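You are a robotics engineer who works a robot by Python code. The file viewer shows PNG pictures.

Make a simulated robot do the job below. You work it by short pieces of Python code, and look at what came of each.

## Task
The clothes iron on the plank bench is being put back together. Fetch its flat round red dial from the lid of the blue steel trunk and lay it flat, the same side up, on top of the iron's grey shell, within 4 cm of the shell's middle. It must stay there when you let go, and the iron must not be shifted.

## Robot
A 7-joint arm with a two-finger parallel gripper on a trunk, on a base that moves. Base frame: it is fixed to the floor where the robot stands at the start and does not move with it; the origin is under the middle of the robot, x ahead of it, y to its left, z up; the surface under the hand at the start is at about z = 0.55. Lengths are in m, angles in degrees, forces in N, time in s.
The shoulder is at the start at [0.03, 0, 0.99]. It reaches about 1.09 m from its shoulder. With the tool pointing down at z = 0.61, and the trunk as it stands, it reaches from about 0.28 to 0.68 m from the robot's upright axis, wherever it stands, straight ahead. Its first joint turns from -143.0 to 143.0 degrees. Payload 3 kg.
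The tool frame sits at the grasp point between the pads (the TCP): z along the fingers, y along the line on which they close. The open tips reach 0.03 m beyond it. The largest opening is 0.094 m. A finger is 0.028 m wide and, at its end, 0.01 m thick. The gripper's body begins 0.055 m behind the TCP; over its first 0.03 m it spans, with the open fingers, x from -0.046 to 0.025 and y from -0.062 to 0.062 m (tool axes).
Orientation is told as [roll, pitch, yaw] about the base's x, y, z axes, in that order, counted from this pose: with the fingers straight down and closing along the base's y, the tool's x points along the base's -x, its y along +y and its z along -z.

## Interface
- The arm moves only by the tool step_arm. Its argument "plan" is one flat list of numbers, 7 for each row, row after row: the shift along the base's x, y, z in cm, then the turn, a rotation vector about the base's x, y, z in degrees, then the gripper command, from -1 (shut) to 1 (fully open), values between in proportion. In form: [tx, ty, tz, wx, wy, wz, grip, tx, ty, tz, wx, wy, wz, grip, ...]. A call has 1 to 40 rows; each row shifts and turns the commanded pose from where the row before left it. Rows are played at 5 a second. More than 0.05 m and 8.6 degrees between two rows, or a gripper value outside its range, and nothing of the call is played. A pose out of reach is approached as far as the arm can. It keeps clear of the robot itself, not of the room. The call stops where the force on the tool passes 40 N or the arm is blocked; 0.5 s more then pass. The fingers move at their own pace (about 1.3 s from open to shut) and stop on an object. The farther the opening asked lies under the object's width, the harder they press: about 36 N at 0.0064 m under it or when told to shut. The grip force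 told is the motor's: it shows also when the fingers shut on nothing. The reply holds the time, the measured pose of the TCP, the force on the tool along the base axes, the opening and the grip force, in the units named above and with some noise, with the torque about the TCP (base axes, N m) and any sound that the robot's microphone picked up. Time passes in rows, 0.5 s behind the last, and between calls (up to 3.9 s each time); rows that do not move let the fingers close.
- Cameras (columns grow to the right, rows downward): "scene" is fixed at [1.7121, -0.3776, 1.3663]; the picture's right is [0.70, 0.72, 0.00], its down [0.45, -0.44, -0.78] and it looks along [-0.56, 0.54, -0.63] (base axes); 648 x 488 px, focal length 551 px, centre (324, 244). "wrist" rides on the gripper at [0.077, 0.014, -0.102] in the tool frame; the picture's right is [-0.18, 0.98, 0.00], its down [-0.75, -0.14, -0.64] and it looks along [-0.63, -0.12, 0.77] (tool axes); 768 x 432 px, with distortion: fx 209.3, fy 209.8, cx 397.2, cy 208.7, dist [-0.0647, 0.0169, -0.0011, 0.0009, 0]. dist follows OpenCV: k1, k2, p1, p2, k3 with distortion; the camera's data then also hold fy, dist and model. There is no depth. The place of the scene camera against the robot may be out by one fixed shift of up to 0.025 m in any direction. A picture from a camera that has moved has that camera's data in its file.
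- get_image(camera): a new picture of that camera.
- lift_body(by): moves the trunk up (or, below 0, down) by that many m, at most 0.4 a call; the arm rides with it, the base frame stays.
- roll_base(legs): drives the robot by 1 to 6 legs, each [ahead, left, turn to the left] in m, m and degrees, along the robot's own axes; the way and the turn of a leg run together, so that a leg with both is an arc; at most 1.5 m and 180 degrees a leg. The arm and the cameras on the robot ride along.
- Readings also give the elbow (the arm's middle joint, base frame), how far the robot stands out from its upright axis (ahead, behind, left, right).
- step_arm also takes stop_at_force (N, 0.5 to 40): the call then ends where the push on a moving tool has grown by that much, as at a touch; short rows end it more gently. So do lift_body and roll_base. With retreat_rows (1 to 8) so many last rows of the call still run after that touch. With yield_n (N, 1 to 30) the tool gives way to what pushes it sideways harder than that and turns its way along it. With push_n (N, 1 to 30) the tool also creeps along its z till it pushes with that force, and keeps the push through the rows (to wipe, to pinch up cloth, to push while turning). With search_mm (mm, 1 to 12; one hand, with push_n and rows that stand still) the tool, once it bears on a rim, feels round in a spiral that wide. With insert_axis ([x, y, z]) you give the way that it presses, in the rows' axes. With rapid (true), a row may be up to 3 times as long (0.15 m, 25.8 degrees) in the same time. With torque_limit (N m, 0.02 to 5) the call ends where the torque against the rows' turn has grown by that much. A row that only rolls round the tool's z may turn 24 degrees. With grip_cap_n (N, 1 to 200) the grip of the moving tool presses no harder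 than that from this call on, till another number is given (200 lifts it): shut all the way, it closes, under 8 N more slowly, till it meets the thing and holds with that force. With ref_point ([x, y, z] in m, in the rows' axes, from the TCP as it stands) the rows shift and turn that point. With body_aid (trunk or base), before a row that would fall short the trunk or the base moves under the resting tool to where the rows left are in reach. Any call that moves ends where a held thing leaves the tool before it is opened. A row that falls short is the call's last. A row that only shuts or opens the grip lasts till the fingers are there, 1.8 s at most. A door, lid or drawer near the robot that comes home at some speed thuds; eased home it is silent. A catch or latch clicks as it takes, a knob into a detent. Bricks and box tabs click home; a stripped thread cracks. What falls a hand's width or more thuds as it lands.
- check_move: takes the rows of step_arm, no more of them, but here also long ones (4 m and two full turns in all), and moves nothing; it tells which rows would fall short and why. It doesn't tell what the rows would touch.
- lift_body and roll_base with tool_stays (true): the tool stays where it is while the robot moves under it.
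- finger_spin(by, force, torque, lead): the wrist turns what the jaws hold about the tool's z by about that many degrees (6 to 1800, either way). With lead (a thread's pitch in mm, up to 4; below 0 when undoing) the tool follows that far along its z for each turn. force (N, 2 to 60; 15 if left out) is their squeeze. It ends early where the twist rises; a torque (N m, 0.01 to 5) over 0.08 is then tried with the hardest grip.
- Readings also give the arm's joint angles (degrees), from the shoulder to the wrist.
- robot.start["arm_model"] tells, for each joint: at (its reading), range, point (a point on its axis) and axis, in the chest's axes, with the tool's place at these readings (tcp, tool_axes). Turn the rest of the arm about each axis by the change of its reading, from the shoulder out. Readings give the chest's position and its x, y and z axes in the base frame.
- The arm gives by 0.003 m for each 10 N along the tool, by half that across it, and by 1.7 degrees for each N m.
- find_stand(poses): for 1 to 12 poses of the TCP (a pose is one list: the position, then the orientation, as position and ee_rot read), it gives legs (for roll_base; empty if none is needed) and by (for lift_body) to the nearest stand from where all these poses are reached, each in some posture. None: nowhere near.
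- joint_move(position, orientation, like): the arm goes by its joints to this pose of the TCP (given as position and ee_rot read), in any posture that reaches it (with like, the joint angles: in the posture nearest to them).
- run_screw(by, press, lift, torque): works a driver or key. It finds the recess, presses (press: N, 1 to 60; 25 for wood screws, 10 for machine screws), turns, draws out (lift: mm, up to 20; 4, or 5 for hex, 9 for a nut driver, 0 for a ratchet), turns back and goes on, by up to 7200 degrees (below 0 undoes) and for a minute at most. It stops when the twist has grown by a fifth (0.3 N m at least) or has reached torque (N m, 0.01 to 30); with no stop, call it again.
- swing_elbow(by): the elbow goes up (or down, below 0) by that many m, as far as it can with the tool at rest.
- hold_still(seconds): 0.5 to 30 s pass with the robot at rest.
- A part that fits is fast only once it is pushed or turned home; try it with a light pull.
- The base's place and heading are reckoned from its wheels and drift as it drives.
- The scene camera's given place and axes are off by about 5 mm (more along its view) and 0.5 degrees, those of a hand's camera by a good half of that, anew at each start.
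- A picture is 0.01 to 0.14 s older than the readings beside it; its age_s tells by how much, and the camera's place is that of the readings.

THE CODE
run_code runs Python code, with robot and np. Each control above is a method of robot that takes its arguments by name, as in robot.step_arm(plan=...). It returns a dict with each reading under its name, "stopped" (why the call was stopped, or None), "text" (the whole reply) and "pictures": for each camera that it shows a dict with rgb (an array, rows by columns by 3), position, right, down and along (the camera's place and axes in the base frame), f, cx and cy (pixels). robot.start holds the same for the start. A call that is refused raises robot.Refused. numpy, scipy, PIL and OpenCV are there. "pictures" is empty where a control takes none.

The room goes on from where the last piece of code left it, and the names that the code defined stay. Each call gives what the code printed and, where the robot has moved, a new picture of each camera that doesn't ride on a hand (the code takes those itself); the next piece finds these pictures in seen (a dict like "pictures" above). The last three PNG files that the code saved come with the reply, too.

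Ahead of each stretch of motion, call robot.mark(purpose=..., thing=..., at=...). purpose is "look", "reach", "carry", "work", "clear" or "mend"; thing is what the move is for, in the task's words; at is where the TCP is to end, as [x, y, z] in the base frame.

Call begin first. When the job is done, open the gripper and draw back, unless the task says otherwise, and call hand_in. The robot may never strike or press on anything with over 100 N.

Request:
begin()

```text
The code runs in /workdir/runs/start0.
t: 0.0
position: [0.564, 0.0728, 0.769]
ee_rot: [0.1, 0.1, 0.0]
force: [0.4, 0.2, 0.8]
wrist_torque: [-0.01, 0.0, 0.01]
opening: 0.0939
gripper_force: 0.1
joint angles: [7.6, 21.5, -15.6, 20.9, 25.5, 10.4, -1.2]
elbow: [0.4556, 0.0727, 1.2114]
trunk travel left (down, up): [-0.082, 0.308]
robot x, y, heading: [-0.0016, -0.002, 0.0]
stands out: [0.613, 0.284, 0.256, 0.256]
chest position: [0.0017, 0.0016, 1.0747]
chest axes: [[1.0, 0.0, -0.0028], [0.0, 1.0, -0.001], [0.0028, 0.001, 1.0]]
at 0 s; pictures: scene
```

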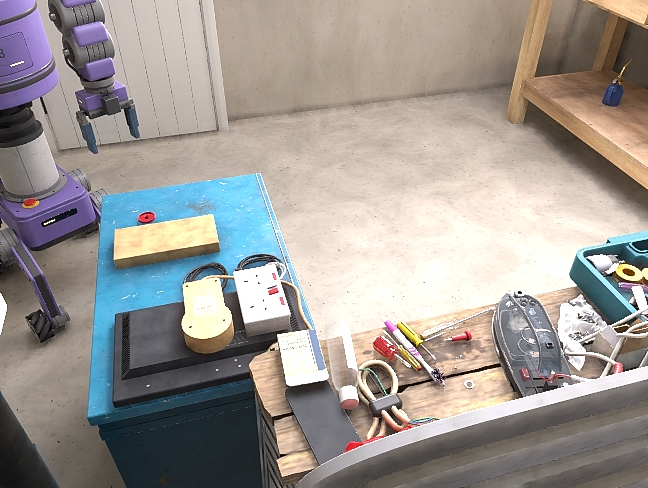

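```python
from PIL import Image
import cv2, json
print({k:v for k,v in robot.start.items() if k not in('pictures','text')})
s=robot.get_image(camera='scene'); w=robot.get_image(camera='wrist')
S=s['pictures']['scene']; W=w['pictures']['wrist']
for P in (S,W): print({k:v for k,v in P.items() if k!='rgb'})
Image.fromarray(S['rgb']).resize((1296,976),Image.LANCZOS).save('s.png')
Image.fromarray(W['rgb']).resize((1536,864),Image.LANCZOS).save('w.png')
```

```text
{'stopped': None, 't': 0.0, 'position': [0.564, 0.0728, 0.769], 'ee_rot': [0.1, 0.1, 0.0], 'force': [0.4, 0.2, 0.8], 'wrist_torque': [-0.01, 0.0, 0.01], 'opening': 0.0939, 'gripper_force': 0.1, 'joint angles': [7.6, 21.5, -15.6, 20.9, 25.5, 10.4, -1.2], 'elbow': [0.4556, 0.0727, 1.2114], 'trunk travel left (down, up)': [-0.082, 0.308], 'robot x, y, heading': [-0.0016, -0.002, 0.0], 'stands out': [0.613, 0.284, 0.256, 0.256], 'chest position': [0.0017, 0.0016, 1.0747], 'chest axes': [[1.0, 0.0, -0.0028], [0.0, 1.0, -0.001], [0.0028, 0.001, 1.0]], 'arm_model': {'at': [7.63, 21.48, -15.61, 20.87, 25.55, 10.4, -1.17], 'range': [[-141.0, 141.0], [-24.0, 37.0], [-36.0, 36.0], [-17.0, 37.0], [-164.0, 164.0], [-39.0, 39.0], [-172.0, 172.0]], 'point': [[0.0272, -0.001, -0.0841], [0.0974, -0.0107, 0.1145], [0.2194, -0.0086, 0.1726], [0.4536, 0.0721, 0.1349], [0.4892, 0.0714, 0.0767], [0.5581, 0.0703, -0.1059], [0.5584, 0.0704, -0.1658]], 'axis': [[0.0028, 0.001, -1.0], [0.3984, 2.9734, 0.0041], [0.8606, -0.1128, -1.8018], [-1.3972, 3.6395, -0.8953], [0.5219, -0.0094, -0.853], [0.0614, 2.9994, 0.0043], [0.0046, 0.0013, -1.0]], 'slides': [False, False, False, False, False, False, False], 'tcp': [0.559, 0.0705, -0.3008], 'tool_axes': [[-1.0, 0.0001, -0.0046], [0.0001, 1.0, 0.0013], [0.0046, 0.0013, -1.0]]}}
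{'position': array([ 1.7121, -0.3776,  1.3663]), 'right': array([0.6964, 0.7176, 0.    ]), 'down': array([ 0.4502, -0.4369, -0.7787]), 'along': array([-0.5588,  0.5423, -0.6274]), 'f': 550.8, 'cx': 324.0, 'cy': 244.0, 'age_s': 0.034}
{'position': array([0.4854, 0.0872, 0.8707]), 'right': array([0.1848, 0.9828, 0.    ]), 'down': array([ 0.7538, -0.1417,  0.6417]), 'along': array([ 0.6306, -0.1186, -0.767 ]), 'f': 209.3, 'cx': 397.2, 'cy': 208.7, 'fy': 209.8, 'dist': array([-0.0647,  0.0169, -0.0011,  0.0009,  0.    ]), 'model': 'radial', 'age_s': 0.024}
at 0 s; pictures: s.png, w.png
```

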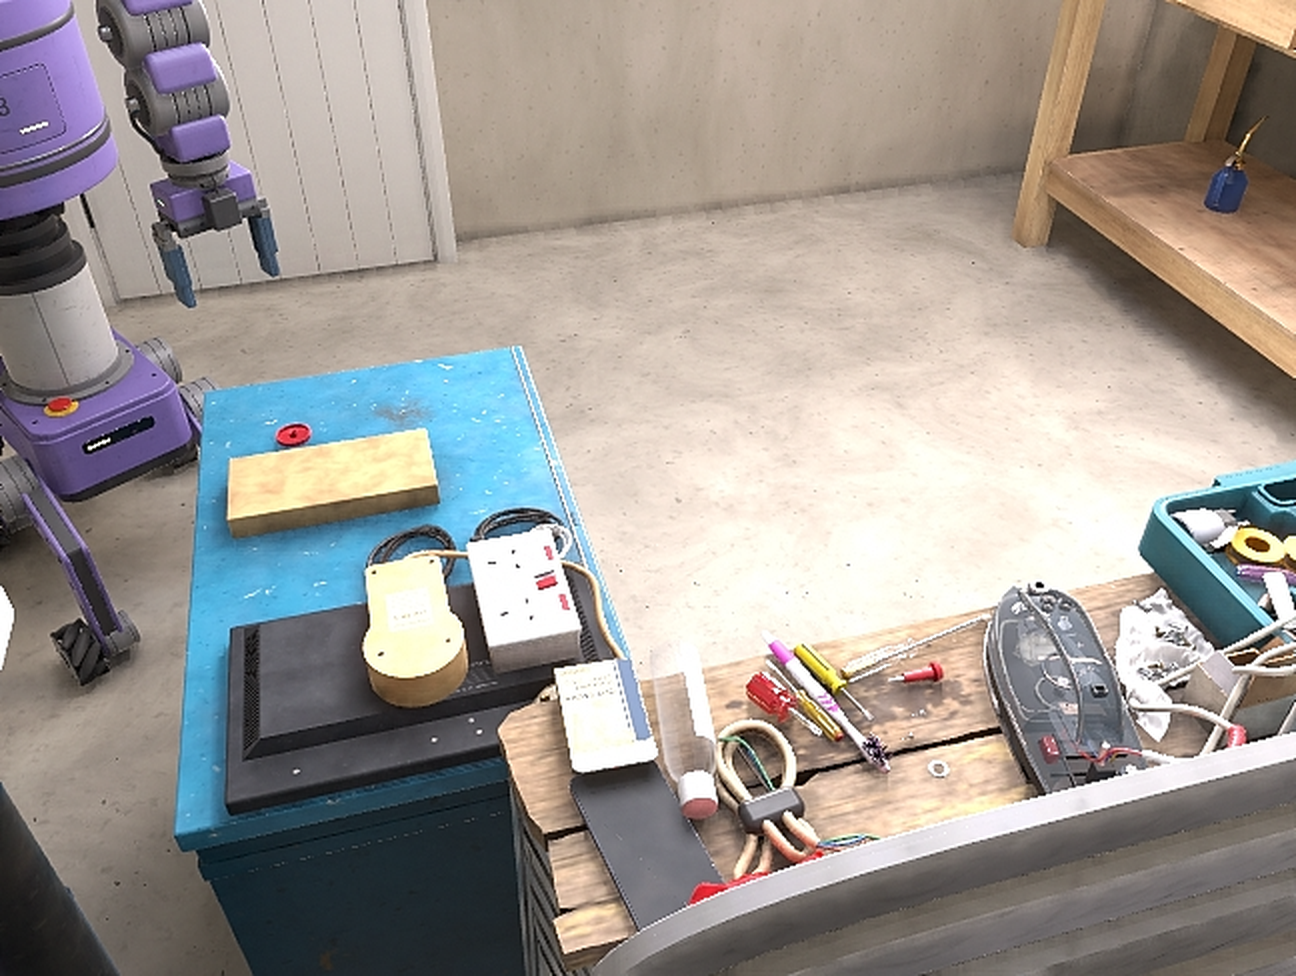

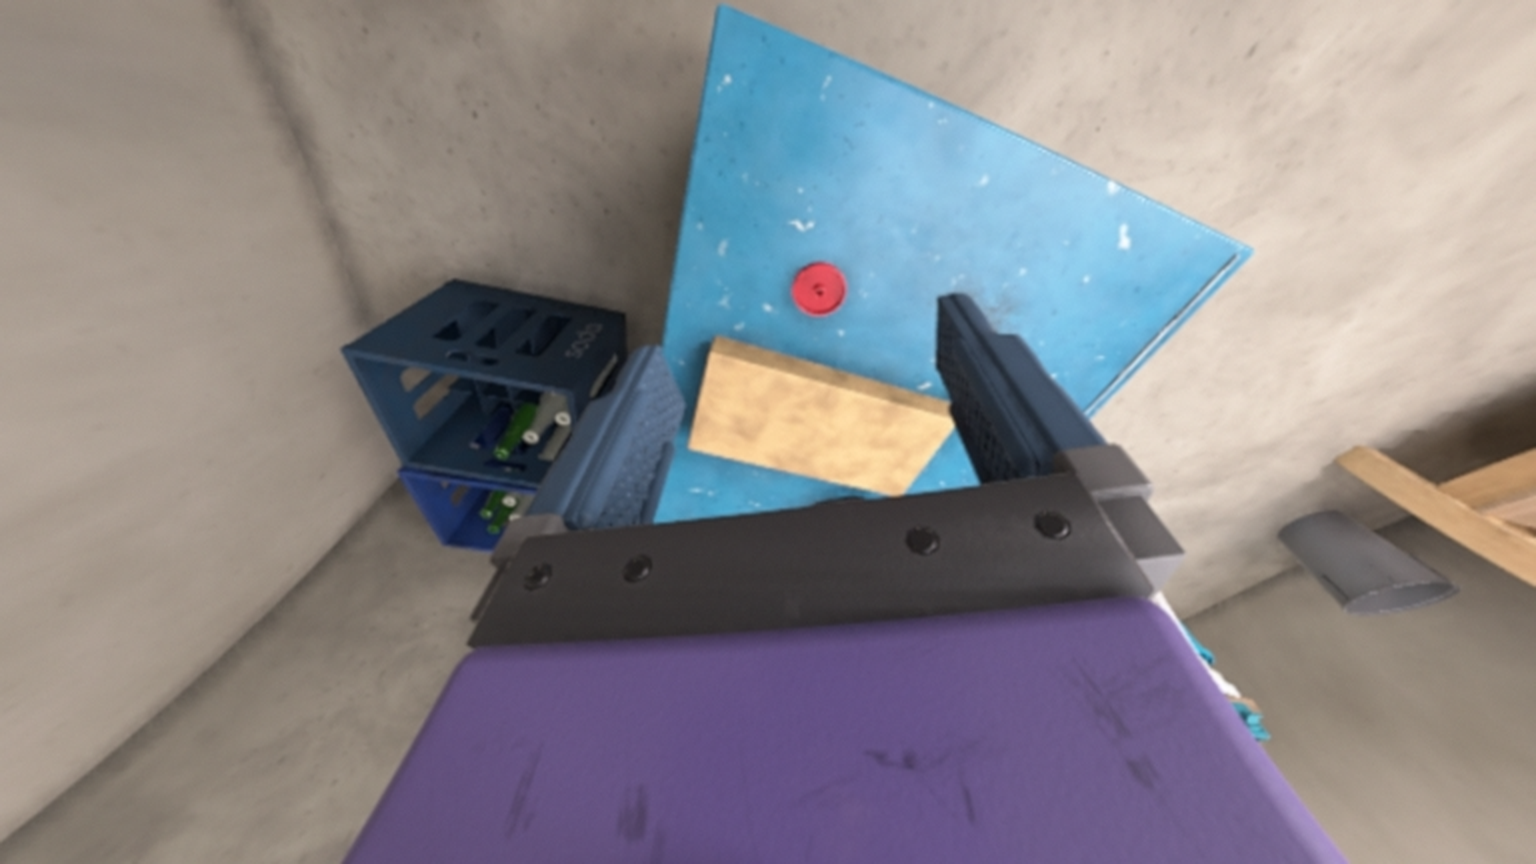

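```python
def ray(P,u,v):
    if 'dist' in P:
        K=np.array([[P['f'],0,P['cx']],[0,P['fy'],P['cy']],[0,0,1]])
        x,y=cv2.undistortPointsIter(np.array([[[u,v]]],float),K,np.array(P['dist']),None,None,(3,100,1e-9))[0,0]
    else: x=(u-P['cx'])/P['f']; y=(v-P['cy'])/P['f']
    d=np.array(P['along'])+x*np.array(P['right'])+y*np.array(P['down'])
    return np.array(P['position']),d/np.linalg.norm(d)
def atz(P,u,v,z):
    o,d=ray(P,u,v); return o+d*(z-o[2])/d[2]
def tri(*rs):
    A=np.zeros((3,3));b=np.zeros(3)
    for o,d in rs:
        M=np.eye(3)-np.outer(d,d);A+=M;b+=M@o
    p=np.linalg.solve(A,b)
    return p,[float(np.linalg.norm(np.cross(p-o,d))) for o,d in rs]
def proj(P,p):
    q=np.array(p)-P['position']; c=np.array([q@P['right'],q@P['down'],q@P['along']])
    if 'dist' in P:
        K=np.array([[P['f'],0,P['cx']],[0,P['fy'],P['cy']],[0,0,1]])
        return cv2.projectPoints(c[None],np.zeros(3),np.zeros(3),K,np.array(P['dist']))[0][0,0]
    return np.array([P['cx']+P['f']*c[0]/c[2],P['cy']+P['f']*c[1]/c[2]])
def crop(P,box,k,name):
    im=Image.fromarray(P['rgb']).crop(box); im.resize((im.width*k,im.height*k),Image.BICUBIC).save(name)
np.set_printoptions(precision=4,suppress=True)
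print('dial',tri(ray(S,147,217),ray(W,409.5,144.5)))
print('c1',tri(ray(S,102.5,196),ray(W,360,2.5)))
print('c2',tri(ray(S,261,173),ray(W,626,125)))
print('block',tri(ray(S,115,229),ray(W,356,176)),tri(ray(S,113.5,260),ray(W,344.5,224)))
for uv in [(102.5,196),(261,173),(88,418),(315,330)]: print(uv,atz(S,*uv,0.55))
crop(S,(460,260,648,420),6,'iron.png'); crop(S,(125,200,175,235),16,'d1.png'); crop(W,(380,120,440,170),14,'d2.png')
```

```text
dial (array([0.6153, 0.0793, 0.5628]), [0.0026231945792667003, 0.0026231945792667475])
c1 (array([0.4435, 0.0486, 0.5561]), [0.004423212839198967, 0.004423212839198983])
c2 (array([0.6446, 0.4135, 0.5579]), [0.0008421742203563274, 0.0008421742203563701])
block (array([ 0.64  , -0.0117,  0.5868]), [0.0039026887817670062, 0.0039026887817670062]) (array([ 0.7382, -0.067 ,  0.5847]), [0.004161292551717457, 0.004161292551717455])
(102.5, 196) [0.4311 0.0481 0.55  ]
(261, 173) [0.6333 0.4225 0.55  ]
(88, 418) [ 1.0439 -0.2871  0.55  ]
(315, 330) [1.1673 0.1263 0.55  ]
at 0 s; pictures: iron.png, d1.png, d2.png
```

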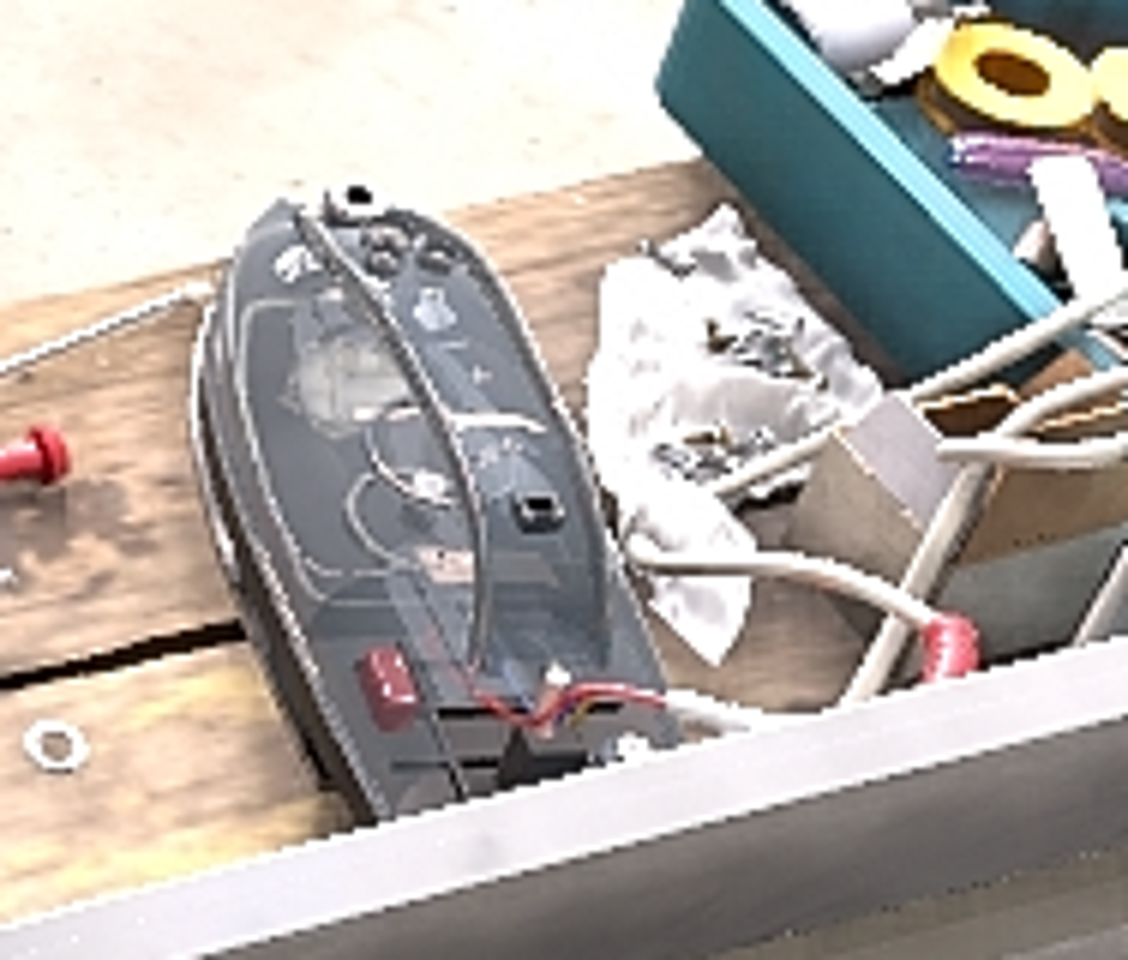

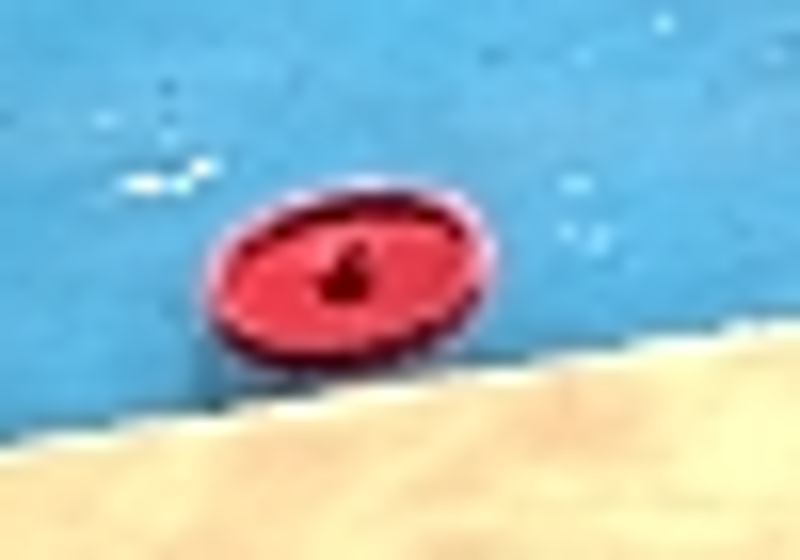

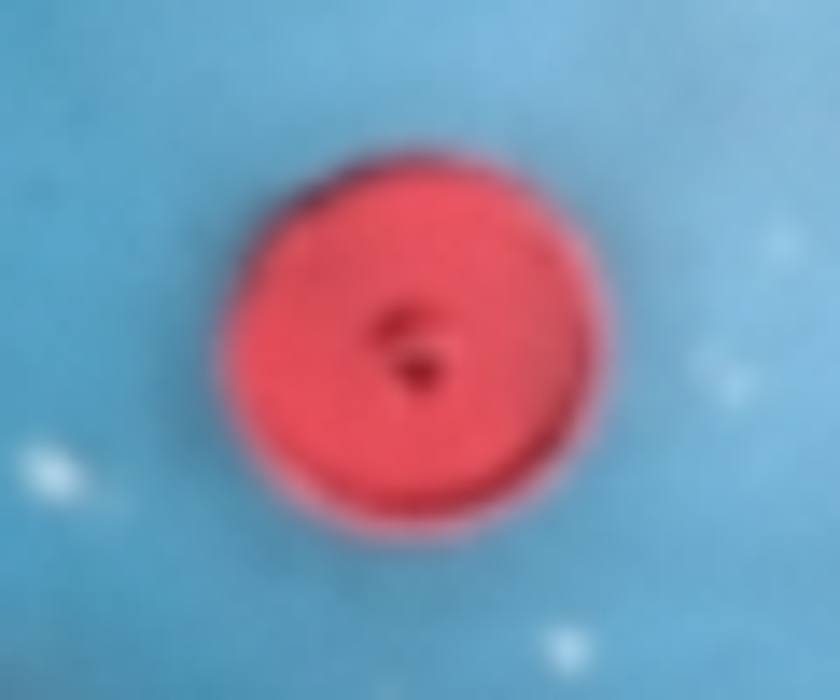

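```python
from scipy.spatial.transform import Rotation as R
last=s
def gv(op): return float(np.clip(2*op/0.094-1,-1,1))
def rows(d,w=(0,0,0),g0=-1,g1=None,step=0.03,astep=6,n=None):
    d=np.array(d,float);w=np.array(w,float)
    if g1 is None:g1=g0
    if n is None: n=int(max(2,np.ceil(1.5*np.linalg.norm(d)/step),np.ceil(1.5*np.linalg.norm(w)/astep)))
    t=np.linspace(0,1,n+1); sm=3*t**2-2*t**3; out=[]
    for i in range(n):
        f=sm[i+1]-sm[i]; out+=list(d*100*f)+list(w*f)+[g0+(g1-g0)*t[i+1]]
    return [float(x) for x in out]
def show(r):
    print({k:r[k] for k in r if k not in('pictures','text','chest axes')})
p0=np.array(robot.start['position'])
print(robot.check_move(plan=rows(np.array([0.617,0.079,0.583])-p0,g0=1))['text'])
tgt=np.array([0.612,0.079,0.635])
robot.mark(purpose='reach',thing='red dial',at=[0.616,0.079,0.587])
r=robot.step_arm(plan=rows(tgt-p0,g0=1,g1=gv(0.068),step=0.035)); show(r)
W1=robot.get_image(camera='wrist')['pictures']['wrist']
Image.fromarray(W1['rgb']).resize((1536,864),Image.LANCZOS).save('w.png')
```

```text
every row is in reach
{'stopped': None, 't': 2.5, 'position': [0.61, 0.0777, 0.6375], 'ee_rot': [-0.2, 0.0, -0.1], 'force': [-0.4, 0.2, 0.3], 'wrist_torque': [-0.03, 0.02, -0.02], 'opening': 0.0685, 'gripper_force': 0.1, 'joint angles': [11.7, 30.7, -14.1, 12.9, -1.8, 12.1, 17.9], 'elbow': [0.4896, 0.0399, 1.0648], "joints allow a turn about the tool's z of": [180.0, -200.0], 'trunk travel left (down, up)': [-0.082, 0.308], 'robot x, y, heading': [-0.0016, -0.002, 0.0], 'stands out': [0.67, 0.284, 0.256, 0.256], 'chest position': [0.002, 0.0014, 1.0747]}
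at 2 s; pictures: scene, w.png
```

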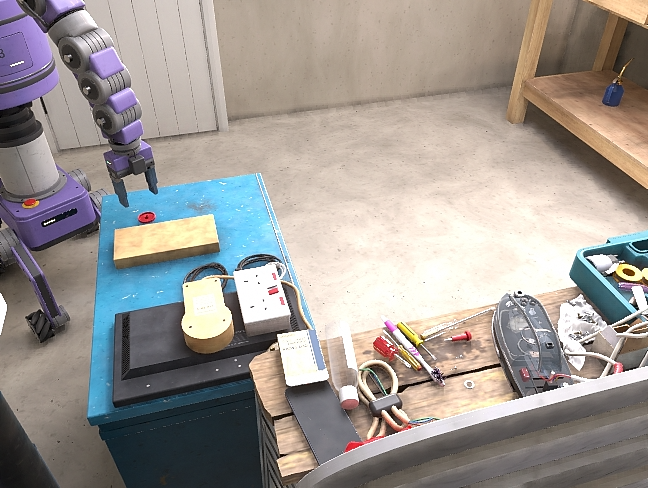

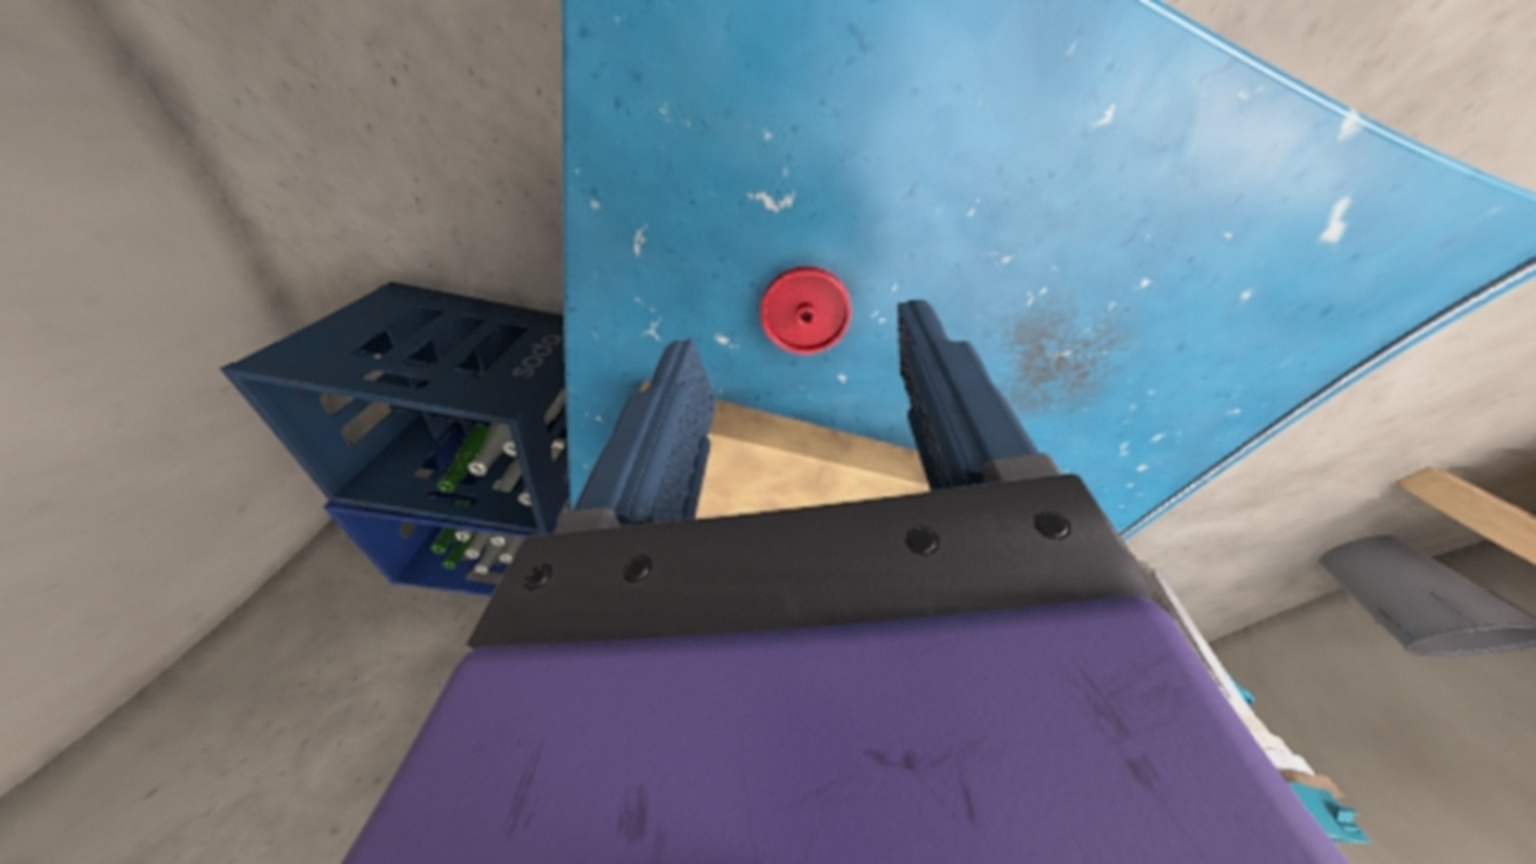

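```python
S1=seen['scene']
def redmask(P,box):
    im=P['rgb'].astype(int); m=((im[...,0]-im[...,2])>20)&((im[...,0]-im[...,1])>30)
    mm=np.zeros_like(m); mm[box[1]:box[3],box[0]:box[2]]=m[box[1]:box[3],box[0]:box[2]]
    c=max(cv2.findContours(mm.astype(np.uint8),cv2.RETR_EXTERNAL,cv2.CHAIN_APPROX_NONE)[0],key=len)[:,0]
    return c
def circ(pts):
    A=np.c_[2*pts[:,:2],np.ones(len(pts))];b=(pts[:,:2]**2).sum(1);x=np.linalg.lstsq(A,b,rcond=None)[0]
    return x[:2],np.sqrt(x[2]+x[0]**2+x[1]**2)
for z in (0.55,0.555,0.56,0.565):
    print(z,[circ(np.array([atz(P,u,v,z) for u,v in redmask(P,b)])) for P,b in ((W,(380,120,440,165)),(W1,(370,125,435,185)),(S,(125,200,175,226)))])
for a,b in [((401,113),(385.5,101.5)),((420.5,166.3),(421,189.3)),((384,154),(361,170)),((562,118),(668,111)),((492,90),(553,58))]:
    print(tri(ray(W,a[0]-.5,a[1]-.5),ray(W1,b[0]-.5,b[1]-.5)))
p=np.array(r['position'])
for sy in(-1,1):
    print(proj(W1,p+[0,sy*0.034,-0.03]),proj(S1,p+[0,sy*0.039,-0.03]))
crop(W1,(320,110,490,230),7,'d2.png'); crop(S1,(95,140,185,235),10,'d1.png')
```

```text
0.55 [(array([0.6218, 0.0809]), np.float64(0.021295115624545082)), (array([0.6242, 0.0803]), np.float64(0.022159433552492402)), (array([0.5959, 0.0823]), np.float64(0.02128119832132393))]
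0.555 [(array([0.6196, 0.081 ]), np.float64(0.02096310571458002)), (array([0.6217, 0.0806]), np.float64(0.02157133818220575)), (array([0.6028, 0.0795]), np.float64(0.021150846745187305))]
0.56 [(array([0.6175, 0.0811]), np.float64(0.020631095804627256)), (array([0.6193, 0.0809]), np.float64(0.020983242811921432)), (array([0.6096, 0.0767]), np.float64(0.021020495169031445))]
0.565 [(array([0.6154, 0.0812]), np.float64(0.020299085894671394)), (array([0.6169, 0.0812]), np.float64(0.020395147441620534)), (array([0.6165, 0.0739]), np.float64(0.020890143592896187))]
(array([0.5713, 0.0753, 0.5514]), [0.000961198056910144, 0.0009611980569100327])
(array([0.6514, 0.0932, 0.5701]), [1.8883219049754093e-05, 1.8883219049773615e-05])
(array([0.6242, 0.0392, 0.5616]), [0.00039202484964000775, 0.00039202484963999474])
(array([0.6182, 0.3109, 0.5552]), [0.0012088045306647465, 0.00120880453066503])
(array([0.5633, 0.2051, 0.5505]), [0.0006149446237007494, 0.0006149446237007413])
[351.9763 182.3931] [128.0531 207.5627]
[444.4607 167.3841] [156.8169 194.8942]
at 2 s; pictures: d2.png, d1.png
```

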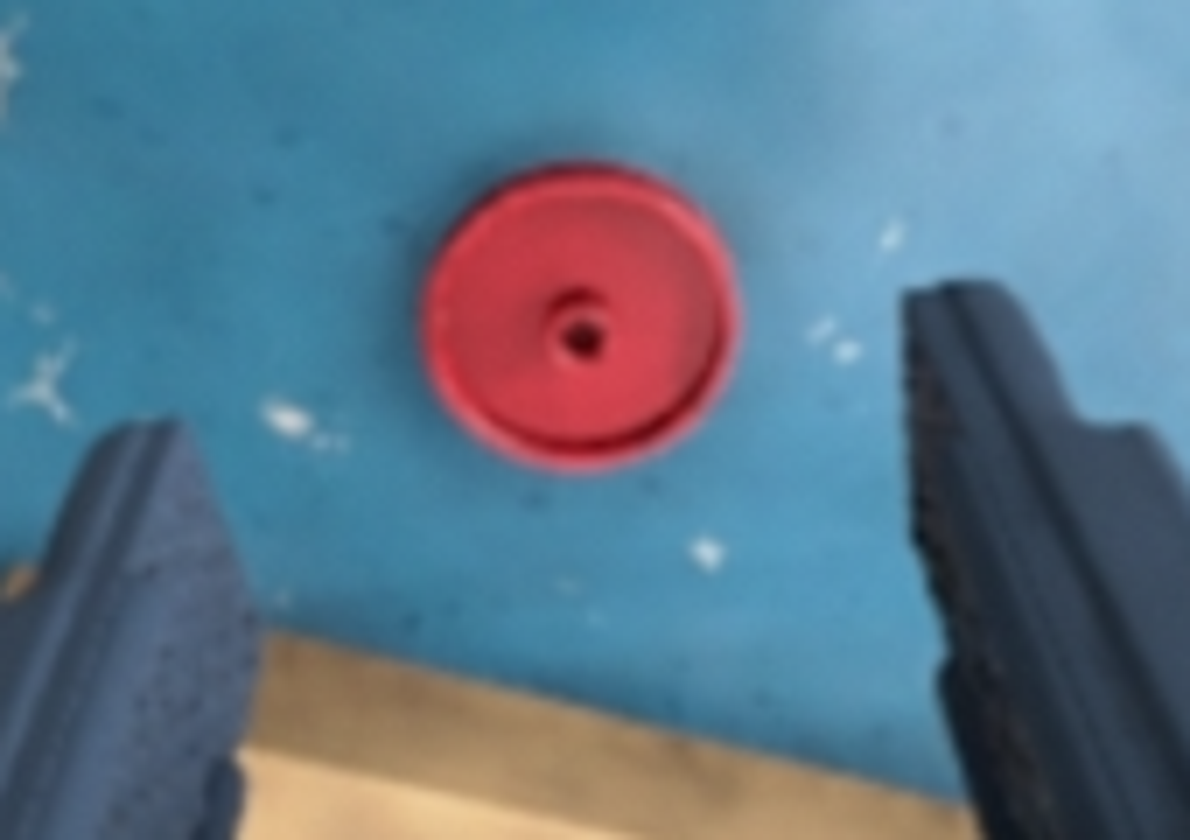

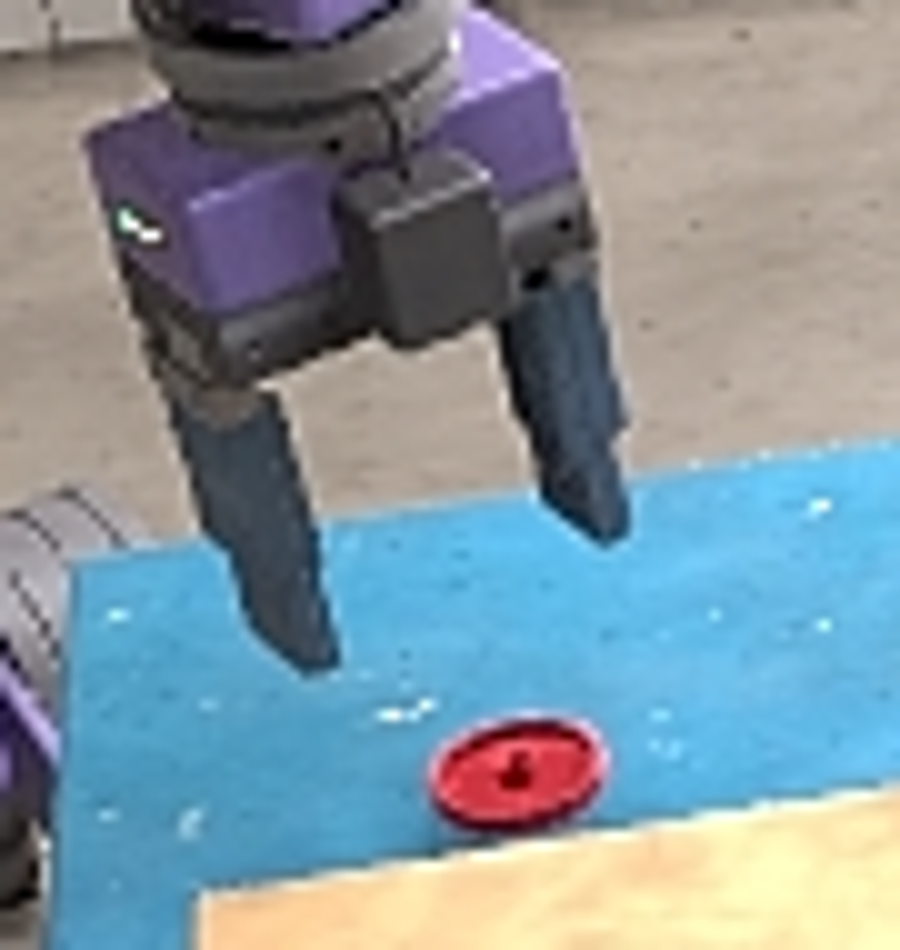

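```python
du,dv=3.5,2.6
print('dial',tri(ray(S1,146.8+du,217.3+dv),ray(W1,403,155.3)))
print('mark',tri(ray(S1,135.7+du,211.2+dv),ray(W1,385.5,101.5)))
print('mark',tri(ray(S1,114+du,222.3+dv),ray(W1,319.7,119.5)))
print('mark',tri(ray(S1,161+du,211.6+dv),ray(W1,447.3,143.8)))
print('mark',tri(ray(S1,177+du,190.5+dv),ray(W1,553,58)))
for sy in(-1,1):
  for sx in (-1,1):
    print(proj(W1,p+[sx*.014,sy*0.034,-0.03]),(proj(S1,p+[sx*.014,sy*0.034,-0.03])-[95,140])*10,(proj(S1,p+[sx*.014,sy*0.044,-0.03])-[95,140])*10)
```

```text
dial (array([0.6208, 0.081 , 0.5549]), [0.0003625892899297205, 0.0003625892899298353])
mark (array([0.5727, 0.0756, 0.5512]), [0.0006444786350151788, 0.0006444786350149976])
mark (array([0.5758, 0.0147, 0.5497]), [3.905185196229804e-05, 3.9051851962337466e-05])
mark (array([0.6184, 0.1227, 0.5508]), [0.0011700796618426034, 0.0011700796618424845])
mark (array([0.5641, 0.2043, 0.5512]), [0.0009725598458330446, 0.0009725598458330104])
[345.6808 165.8096] [320.5212 643.3208] [282.5668 659.8867]
[357.6478 197.254 ] [378.8694 691.4896] [340.7028 708.4536]
[443.5035 148.9051] [570.6137 534.1635] [606.2568 518.6064]
[445.2768 183.8468] [630.2672 579.7503] [666.0832 563.8311]
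at 2 s; pictures: none, as the robot has not moved
```

```python
def now():
    rr=[robot.get_image(camera='wrist') for _ in range(1)][0]
    return rr
rr=now(); print(rr.get('position'))
p=np.array(rr.get('position',r['position']))
g=gv(0.068)
robot.mark(purpose='reach',thing='red dial',at=[0.621,0.080,0.582])
r=robot.step_arm(plan=rows(np.array([0.621,0.080,0.591])-p,g0=g,g1=gv(0.06),step=0.02)); show(r)
W2=robot.get_image(camera='wrist')['pictures']['wrist']
crop(W2,(320,110,490,230),7,'d2.png')
for z in (0.55,0.555,0.56): print(z,circ(np.array([atz(W2,u,v,z) for u,v in redmask(W2,(350,120,450,220))])))
```

```text
None
{'stopped': None, 't': 3.9, 'position': [0.6198, 0.0809, 0.5884], 'ee_rot': [0.0, 0.2, -0.1], 'force': [-0.8, -0.2, -0.1], 'wrist_torque': [-0.02, 0.01, -0.01], 'opening': 0.0593, 'gripper_force': 0.0, 'joint angles': [9.7, 34.1, -11.6, 9.6, -7.4, 13.4, 18.7], 'elbow': [0.4945, 0.0357, 1.0102], "joints allow a turn about the tool's z of": [180.0, -200.0], 'trunk travel left (down, up)': [-0.082, 0.308], 'robot x, y, heading': [-0.0016, -0.002, 0.0], 'stands out': [0.683, 0.284, 0.256, 0.256], 'chest position': [0.0021, 0.0014, 1.0747]}
0.55 (array([0.6233, 0.0793]), np.float64(0.02241579833894949))
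0.555 (array([0.6204, 0.0799]), np.float64(0.021616376144275015))
0.56 (array([0.6176, 0.0805]), np.float64(0.020816953949592674))
at 4 s; pictures: scene, d2.png
```

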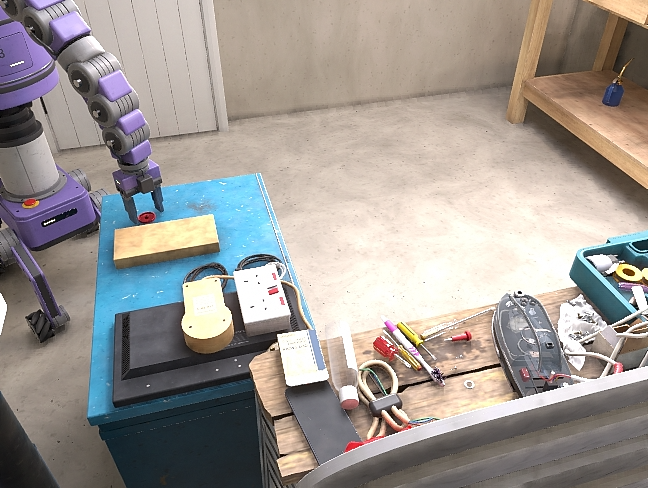

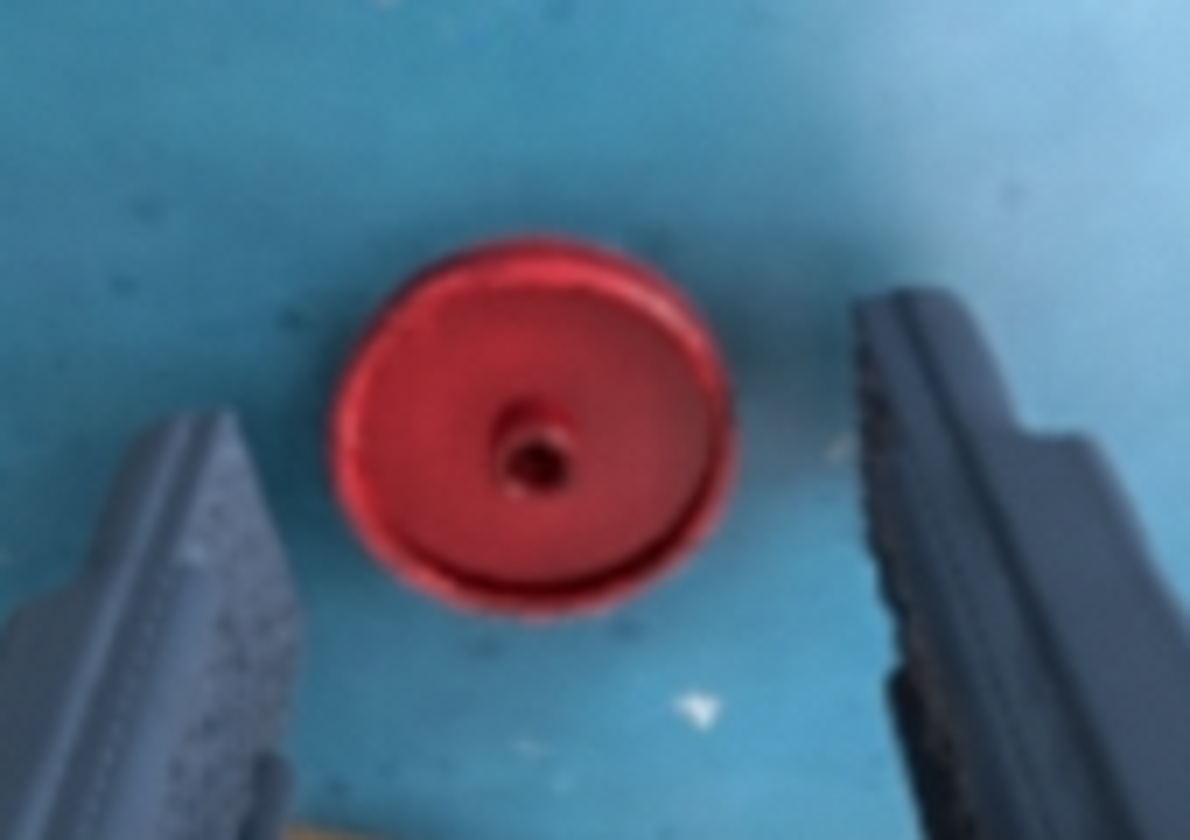

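```python
g=gv(0.06)
plan=[0,-0.1,-0.25,g]*2+[0,0,-0.1,g]*7+[0,0,0.1,g]
r=robot.step_arm(plan=plan,stop_at_force=2.5,retreat_rows=1); print(r['text'])
W2=robot.get_image(camera='wrist')['pictures']['wrist']
crop(W2,(320,110,490,230),7,'d2.png')
```

```text
Traceback (most recent call last):
  File "code7", line 4, in <module>
    r=robot.step_arm(plan=plan,stop_at_force=2.5,retreat_rows=1); print(r['text'])
Refused: plan must hold 7 numbers for each row
at 4 s; pictures: none, as the robot has not moved
```

```python
plan=[0,-0.1,-0.25,0,0,0,g]*2+[0,0,-0.1,0,0,0,g]*7+[0,0,0.1,0,0,0,g]
r=robot.step_arm(plan=plan,stop_at_force=2.5,retreat_rows=1); print(r['text'])
W2=robot.get_image(camera='wrist')['pictures']['wrist']
crop(W2,(320,110,490,230),7,'d2.png')
```

```text
t: 6.7
position: [0.6206, 0.0782, 0.5808]
ee_rot: [0.0, 0.2, -0.1]
force: [0.6, 1.2, 0.7]
wrist_torque: [-0.01, 0.0, 0.04]
opening: 0.0593
gripper_force: 0.1
joint angles: [9.6, 34.5, -11.2, 9.3, -7.9, 13.4, 18.4]
elbow: [0.4953, 0.0352, 1.0021]
joints allow a turn about the tool's z of: [180.0, -190.0]
a touch in row 9; it went on from row 10
trunk travel left (down, up): [-0.082, 0.308]
robot x, y, heading: [-0.0016, -0.002, 0.0]
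stands out: [0.682, 0.284, 0.256, 0.256]
chest position: [0.002, 0.0014, 1.0747]
chest axes: [[1.0, 0.0, -0.0031], [0.0, 1.0, -0.0008], [0.0031, 0.0008, 1.0]]
at 7 s; pictures: scene, d2.png
```

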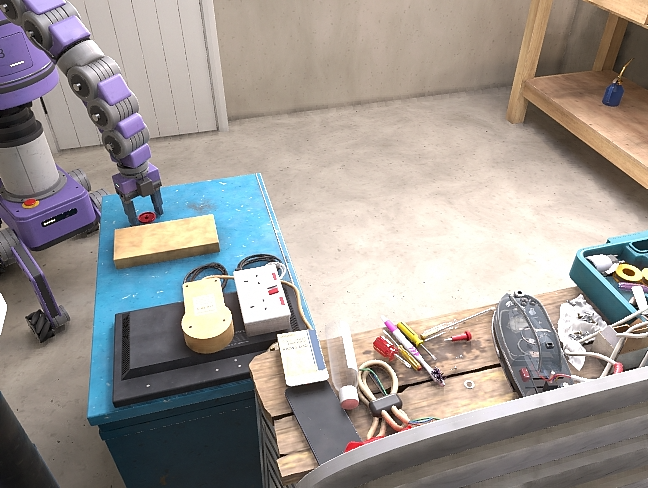

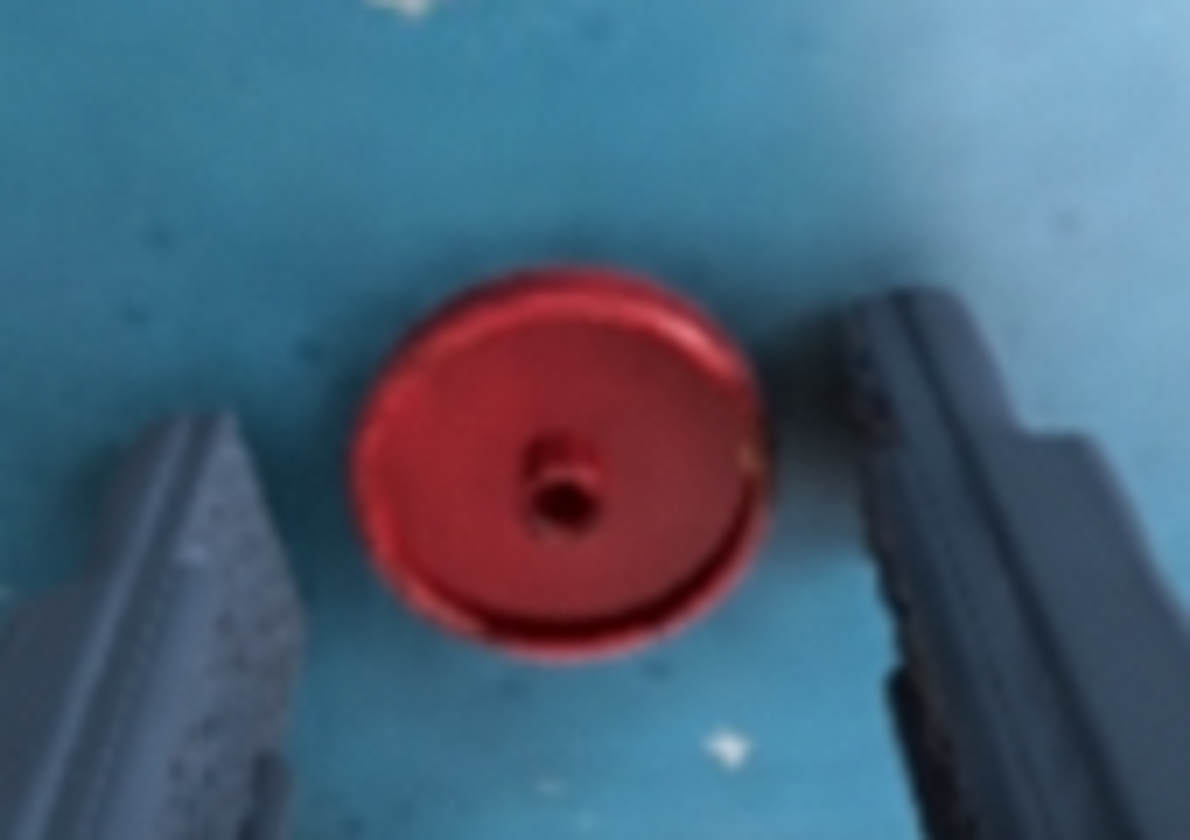

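```python
r=robot.step_arm(plan=[0,0,0,0,0,0,-1],grip_cap_n=15); print(r['text'])
W3=robot.get_image(camera='wrist')['pictures']['wrist']
crop(W3,(320,110,490,230),7,'d2.png')
pts={'benchL':(250,364),'bench1':(360,333),'bench2':(575,287),'benchLb':(284,478),'nose':(509,294),'ironmid':(528,340),'ironL':(493,330),'ironR':(555,322),'ironback':(548,390),'sheetL':(330,462),'sheetR':(648,367),'tbox':(579,250)}
for z in (0.6,0.7,0.75,0.8,0.9):
    print(z,{k:tuple(np.round(atz(S,u+du,v+dv,z)[:2],3).tolist()) for k,(u,v) in pts.items()})
for k,uv in {'wallL':(228,121),'wallR':(508,88),'shelfleg':(516,124),'door':(60,152),'wheelFR':(42,338),'wheelFL':(95,210)}.items(): print(k,atz(S,uv[0]+du,uv[1]+dv,0))
# top view of floor
xs=np.arange(-1,2.6,0.004); ys=np.arange(-1,2.8,0.004)
X,Y=np.meshgrid(xs,ys[::-1])
def topv(P,X,Y,z,off=(0,0)):
    q=np.stack([X,Y,np.full_like(X,z)],-1)-P['position']; c=q@P['along']
    x=q@P['right']/c; y=q@P['down']/c; fy=P.get('fy',P['f']); bad=c<=0
    if 'dist' in P:
        k1,k2,p1,p2,_=P['dist']; r2=x*x+y*y; f=1+k1*r2+k2*r2*r2
        x,y=x*f+2*p1*x*y+p2*(r2+2*x*x),y*f+p1*(r2+2*y*y)+2*p2*x*y
    u=P['cx']+P['f']*x-off[0]-.5; v=P['cy']+fy*y-off[1]-.5; u[bad]=-10
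    return cv2.remap(P['rgb'],u.astype(np.float32),v.astype(np.float32),cv2.INTER_CUBIC)
im=topv(S,X,Y,0,(du,dv))
for a in np.arange(-1,2.9,0.5):
    cv2.line(im,(int((a+1)/.004),0),(int((a+1)/.004),2000),(255,0,0),1); cv2.line(im,(0,int((2.8-a)/.004)),(2000,int((2.8-a)/.004)),(255,0,0),1)
Image.fromarray(im).save('top.png')
```

```text
t: 8.3
position: [0.6211, 0.0783, 0.5813]
ee_rot: [0.2, -0.1, 0.0]
force: [-0.8, 0.5, 0.0]
mean force: [-0.01, 0.21, 0.05]
wrist_torque: [-0.03, -0.01, -0.01]
opening: 0.04
gripper_force: 11.9
joint angles: [9.7, 34.5, -11.2, 9.3, -7.7, 13.4, 18.3]
elbow: [0.495, 0.0321, 1.0046]
joints allow a turn about the tool's z of: [180.0, -190.0]
trunk travel left (down, up): [-0.082, 0.308]
robot x, y, heading: [-0.0016, -0.002, 0.0]
stands out: [0.682, 0.284, 0.256, 0.256]
chest position: [0.0021, 0.0014, 1.0747]
chest axes: [[1.0, 0.0, -0.0032], [0.0, 1.0, -0.0008], [0.0032, 0.0008, 1.0]]
0.6 {'benchL': (1.188, -0.04), 'bench1': (1.273, 0.15), 'bench2': (1.491, 0.55), 'benchLb': (1.384, -0.133), 'nose': (1.409, 0.437), 'ironmid': (1.496, 0.356), 'ironL': (1.439, 0.332), 'ironR': (1.509, 0.433), 'ironback': (1.575, 0.282), 'sheetL': (1.413, -0.068), 'sheetR': (1.672, 0.45), 'tbox': (1.443, 0.668)}
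0.7 {'benchL': (1.256, -0.084), 'bench1': (1.33, 0.081), 'bench2': (1.52, 0.429), 'benchLb': (1.427, -0.165), 'nose': (1.449, 0.331), 'ironmid': (1.525, 0.261), 'ironL': (1.475, 0.239), 'ironR': (1.536, 0.327), 'ironback': (1.593, 0.196), 'sheetL': (1.452, -0.108), 'sheetR': (1.677, 0.342), 'tbox': (1.478, 0.531)}
0.75 {'benchL': (1.291, -0.106), 'bench1': (1.359, 0.047), 'bench2': (1.534, 0.369), 'benchLb': (1.448, -0.181), 'nose': (1.468, 0.278), 'ironmid': (1.539, 0.213), 'ironL': (1.492, 0.193), 'ironR': (1.549, 0.274), 'ironback': (1.602, 0.153), 'sheetL': (1.472, -0.128), 'sheetR': (1.68, 0.288), 'tbox': (1.495, 0.463)}
0.8 {'benchL': (1.325, -0.128), 'bench1': (1.387, 0.012), 'bench2': (1.549, 0.308), 'benchLb': (1.47, -0.197), 'nose': (1.488, 0.225), 'ironmid': (1.553, 0.165), 'ironL': (1.51, 0.147), 'ironR': (1.562, 0.221), 'ironback': (1.611, 0.11), 'sheetL': (1.491, -0.149), 'sheetR': (1.683, 0.234), 'tbox': (1.513, 0.395)}
0.9 {'benchL': (1.393, -0.172), 'bench1': (1.445, -0.057), 'bench2': (1.577, 0.187), 'benchLb': (1.513, -0.229), 'nose': (1.528, 0.118), 'ironmid': (1.581, 0.069), 'ironL': (1.546, 0.054), 'ironR': (1.589, 0.115), 'ironback': (1.629, 0.024), 'sheetL': (1.53, -0.189), 'sheetR': (1.688, 0.126), 'tbox': (1.548, 0.258)}
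wallL [-0.6015  1.1683  0.    ]
wallR [ 0.224   2.6452 -0.    ]
shelfleg [0.5052 2.2581 0.    ]
door [-0.9093  0.3691  0.    ]
wheelFR [ 0.2242 -0.1937  0.    ]
wheelFL [-0.3258  0.2632  0.    ]
at 8 s; pictures: scene, d2.png, top.png
```

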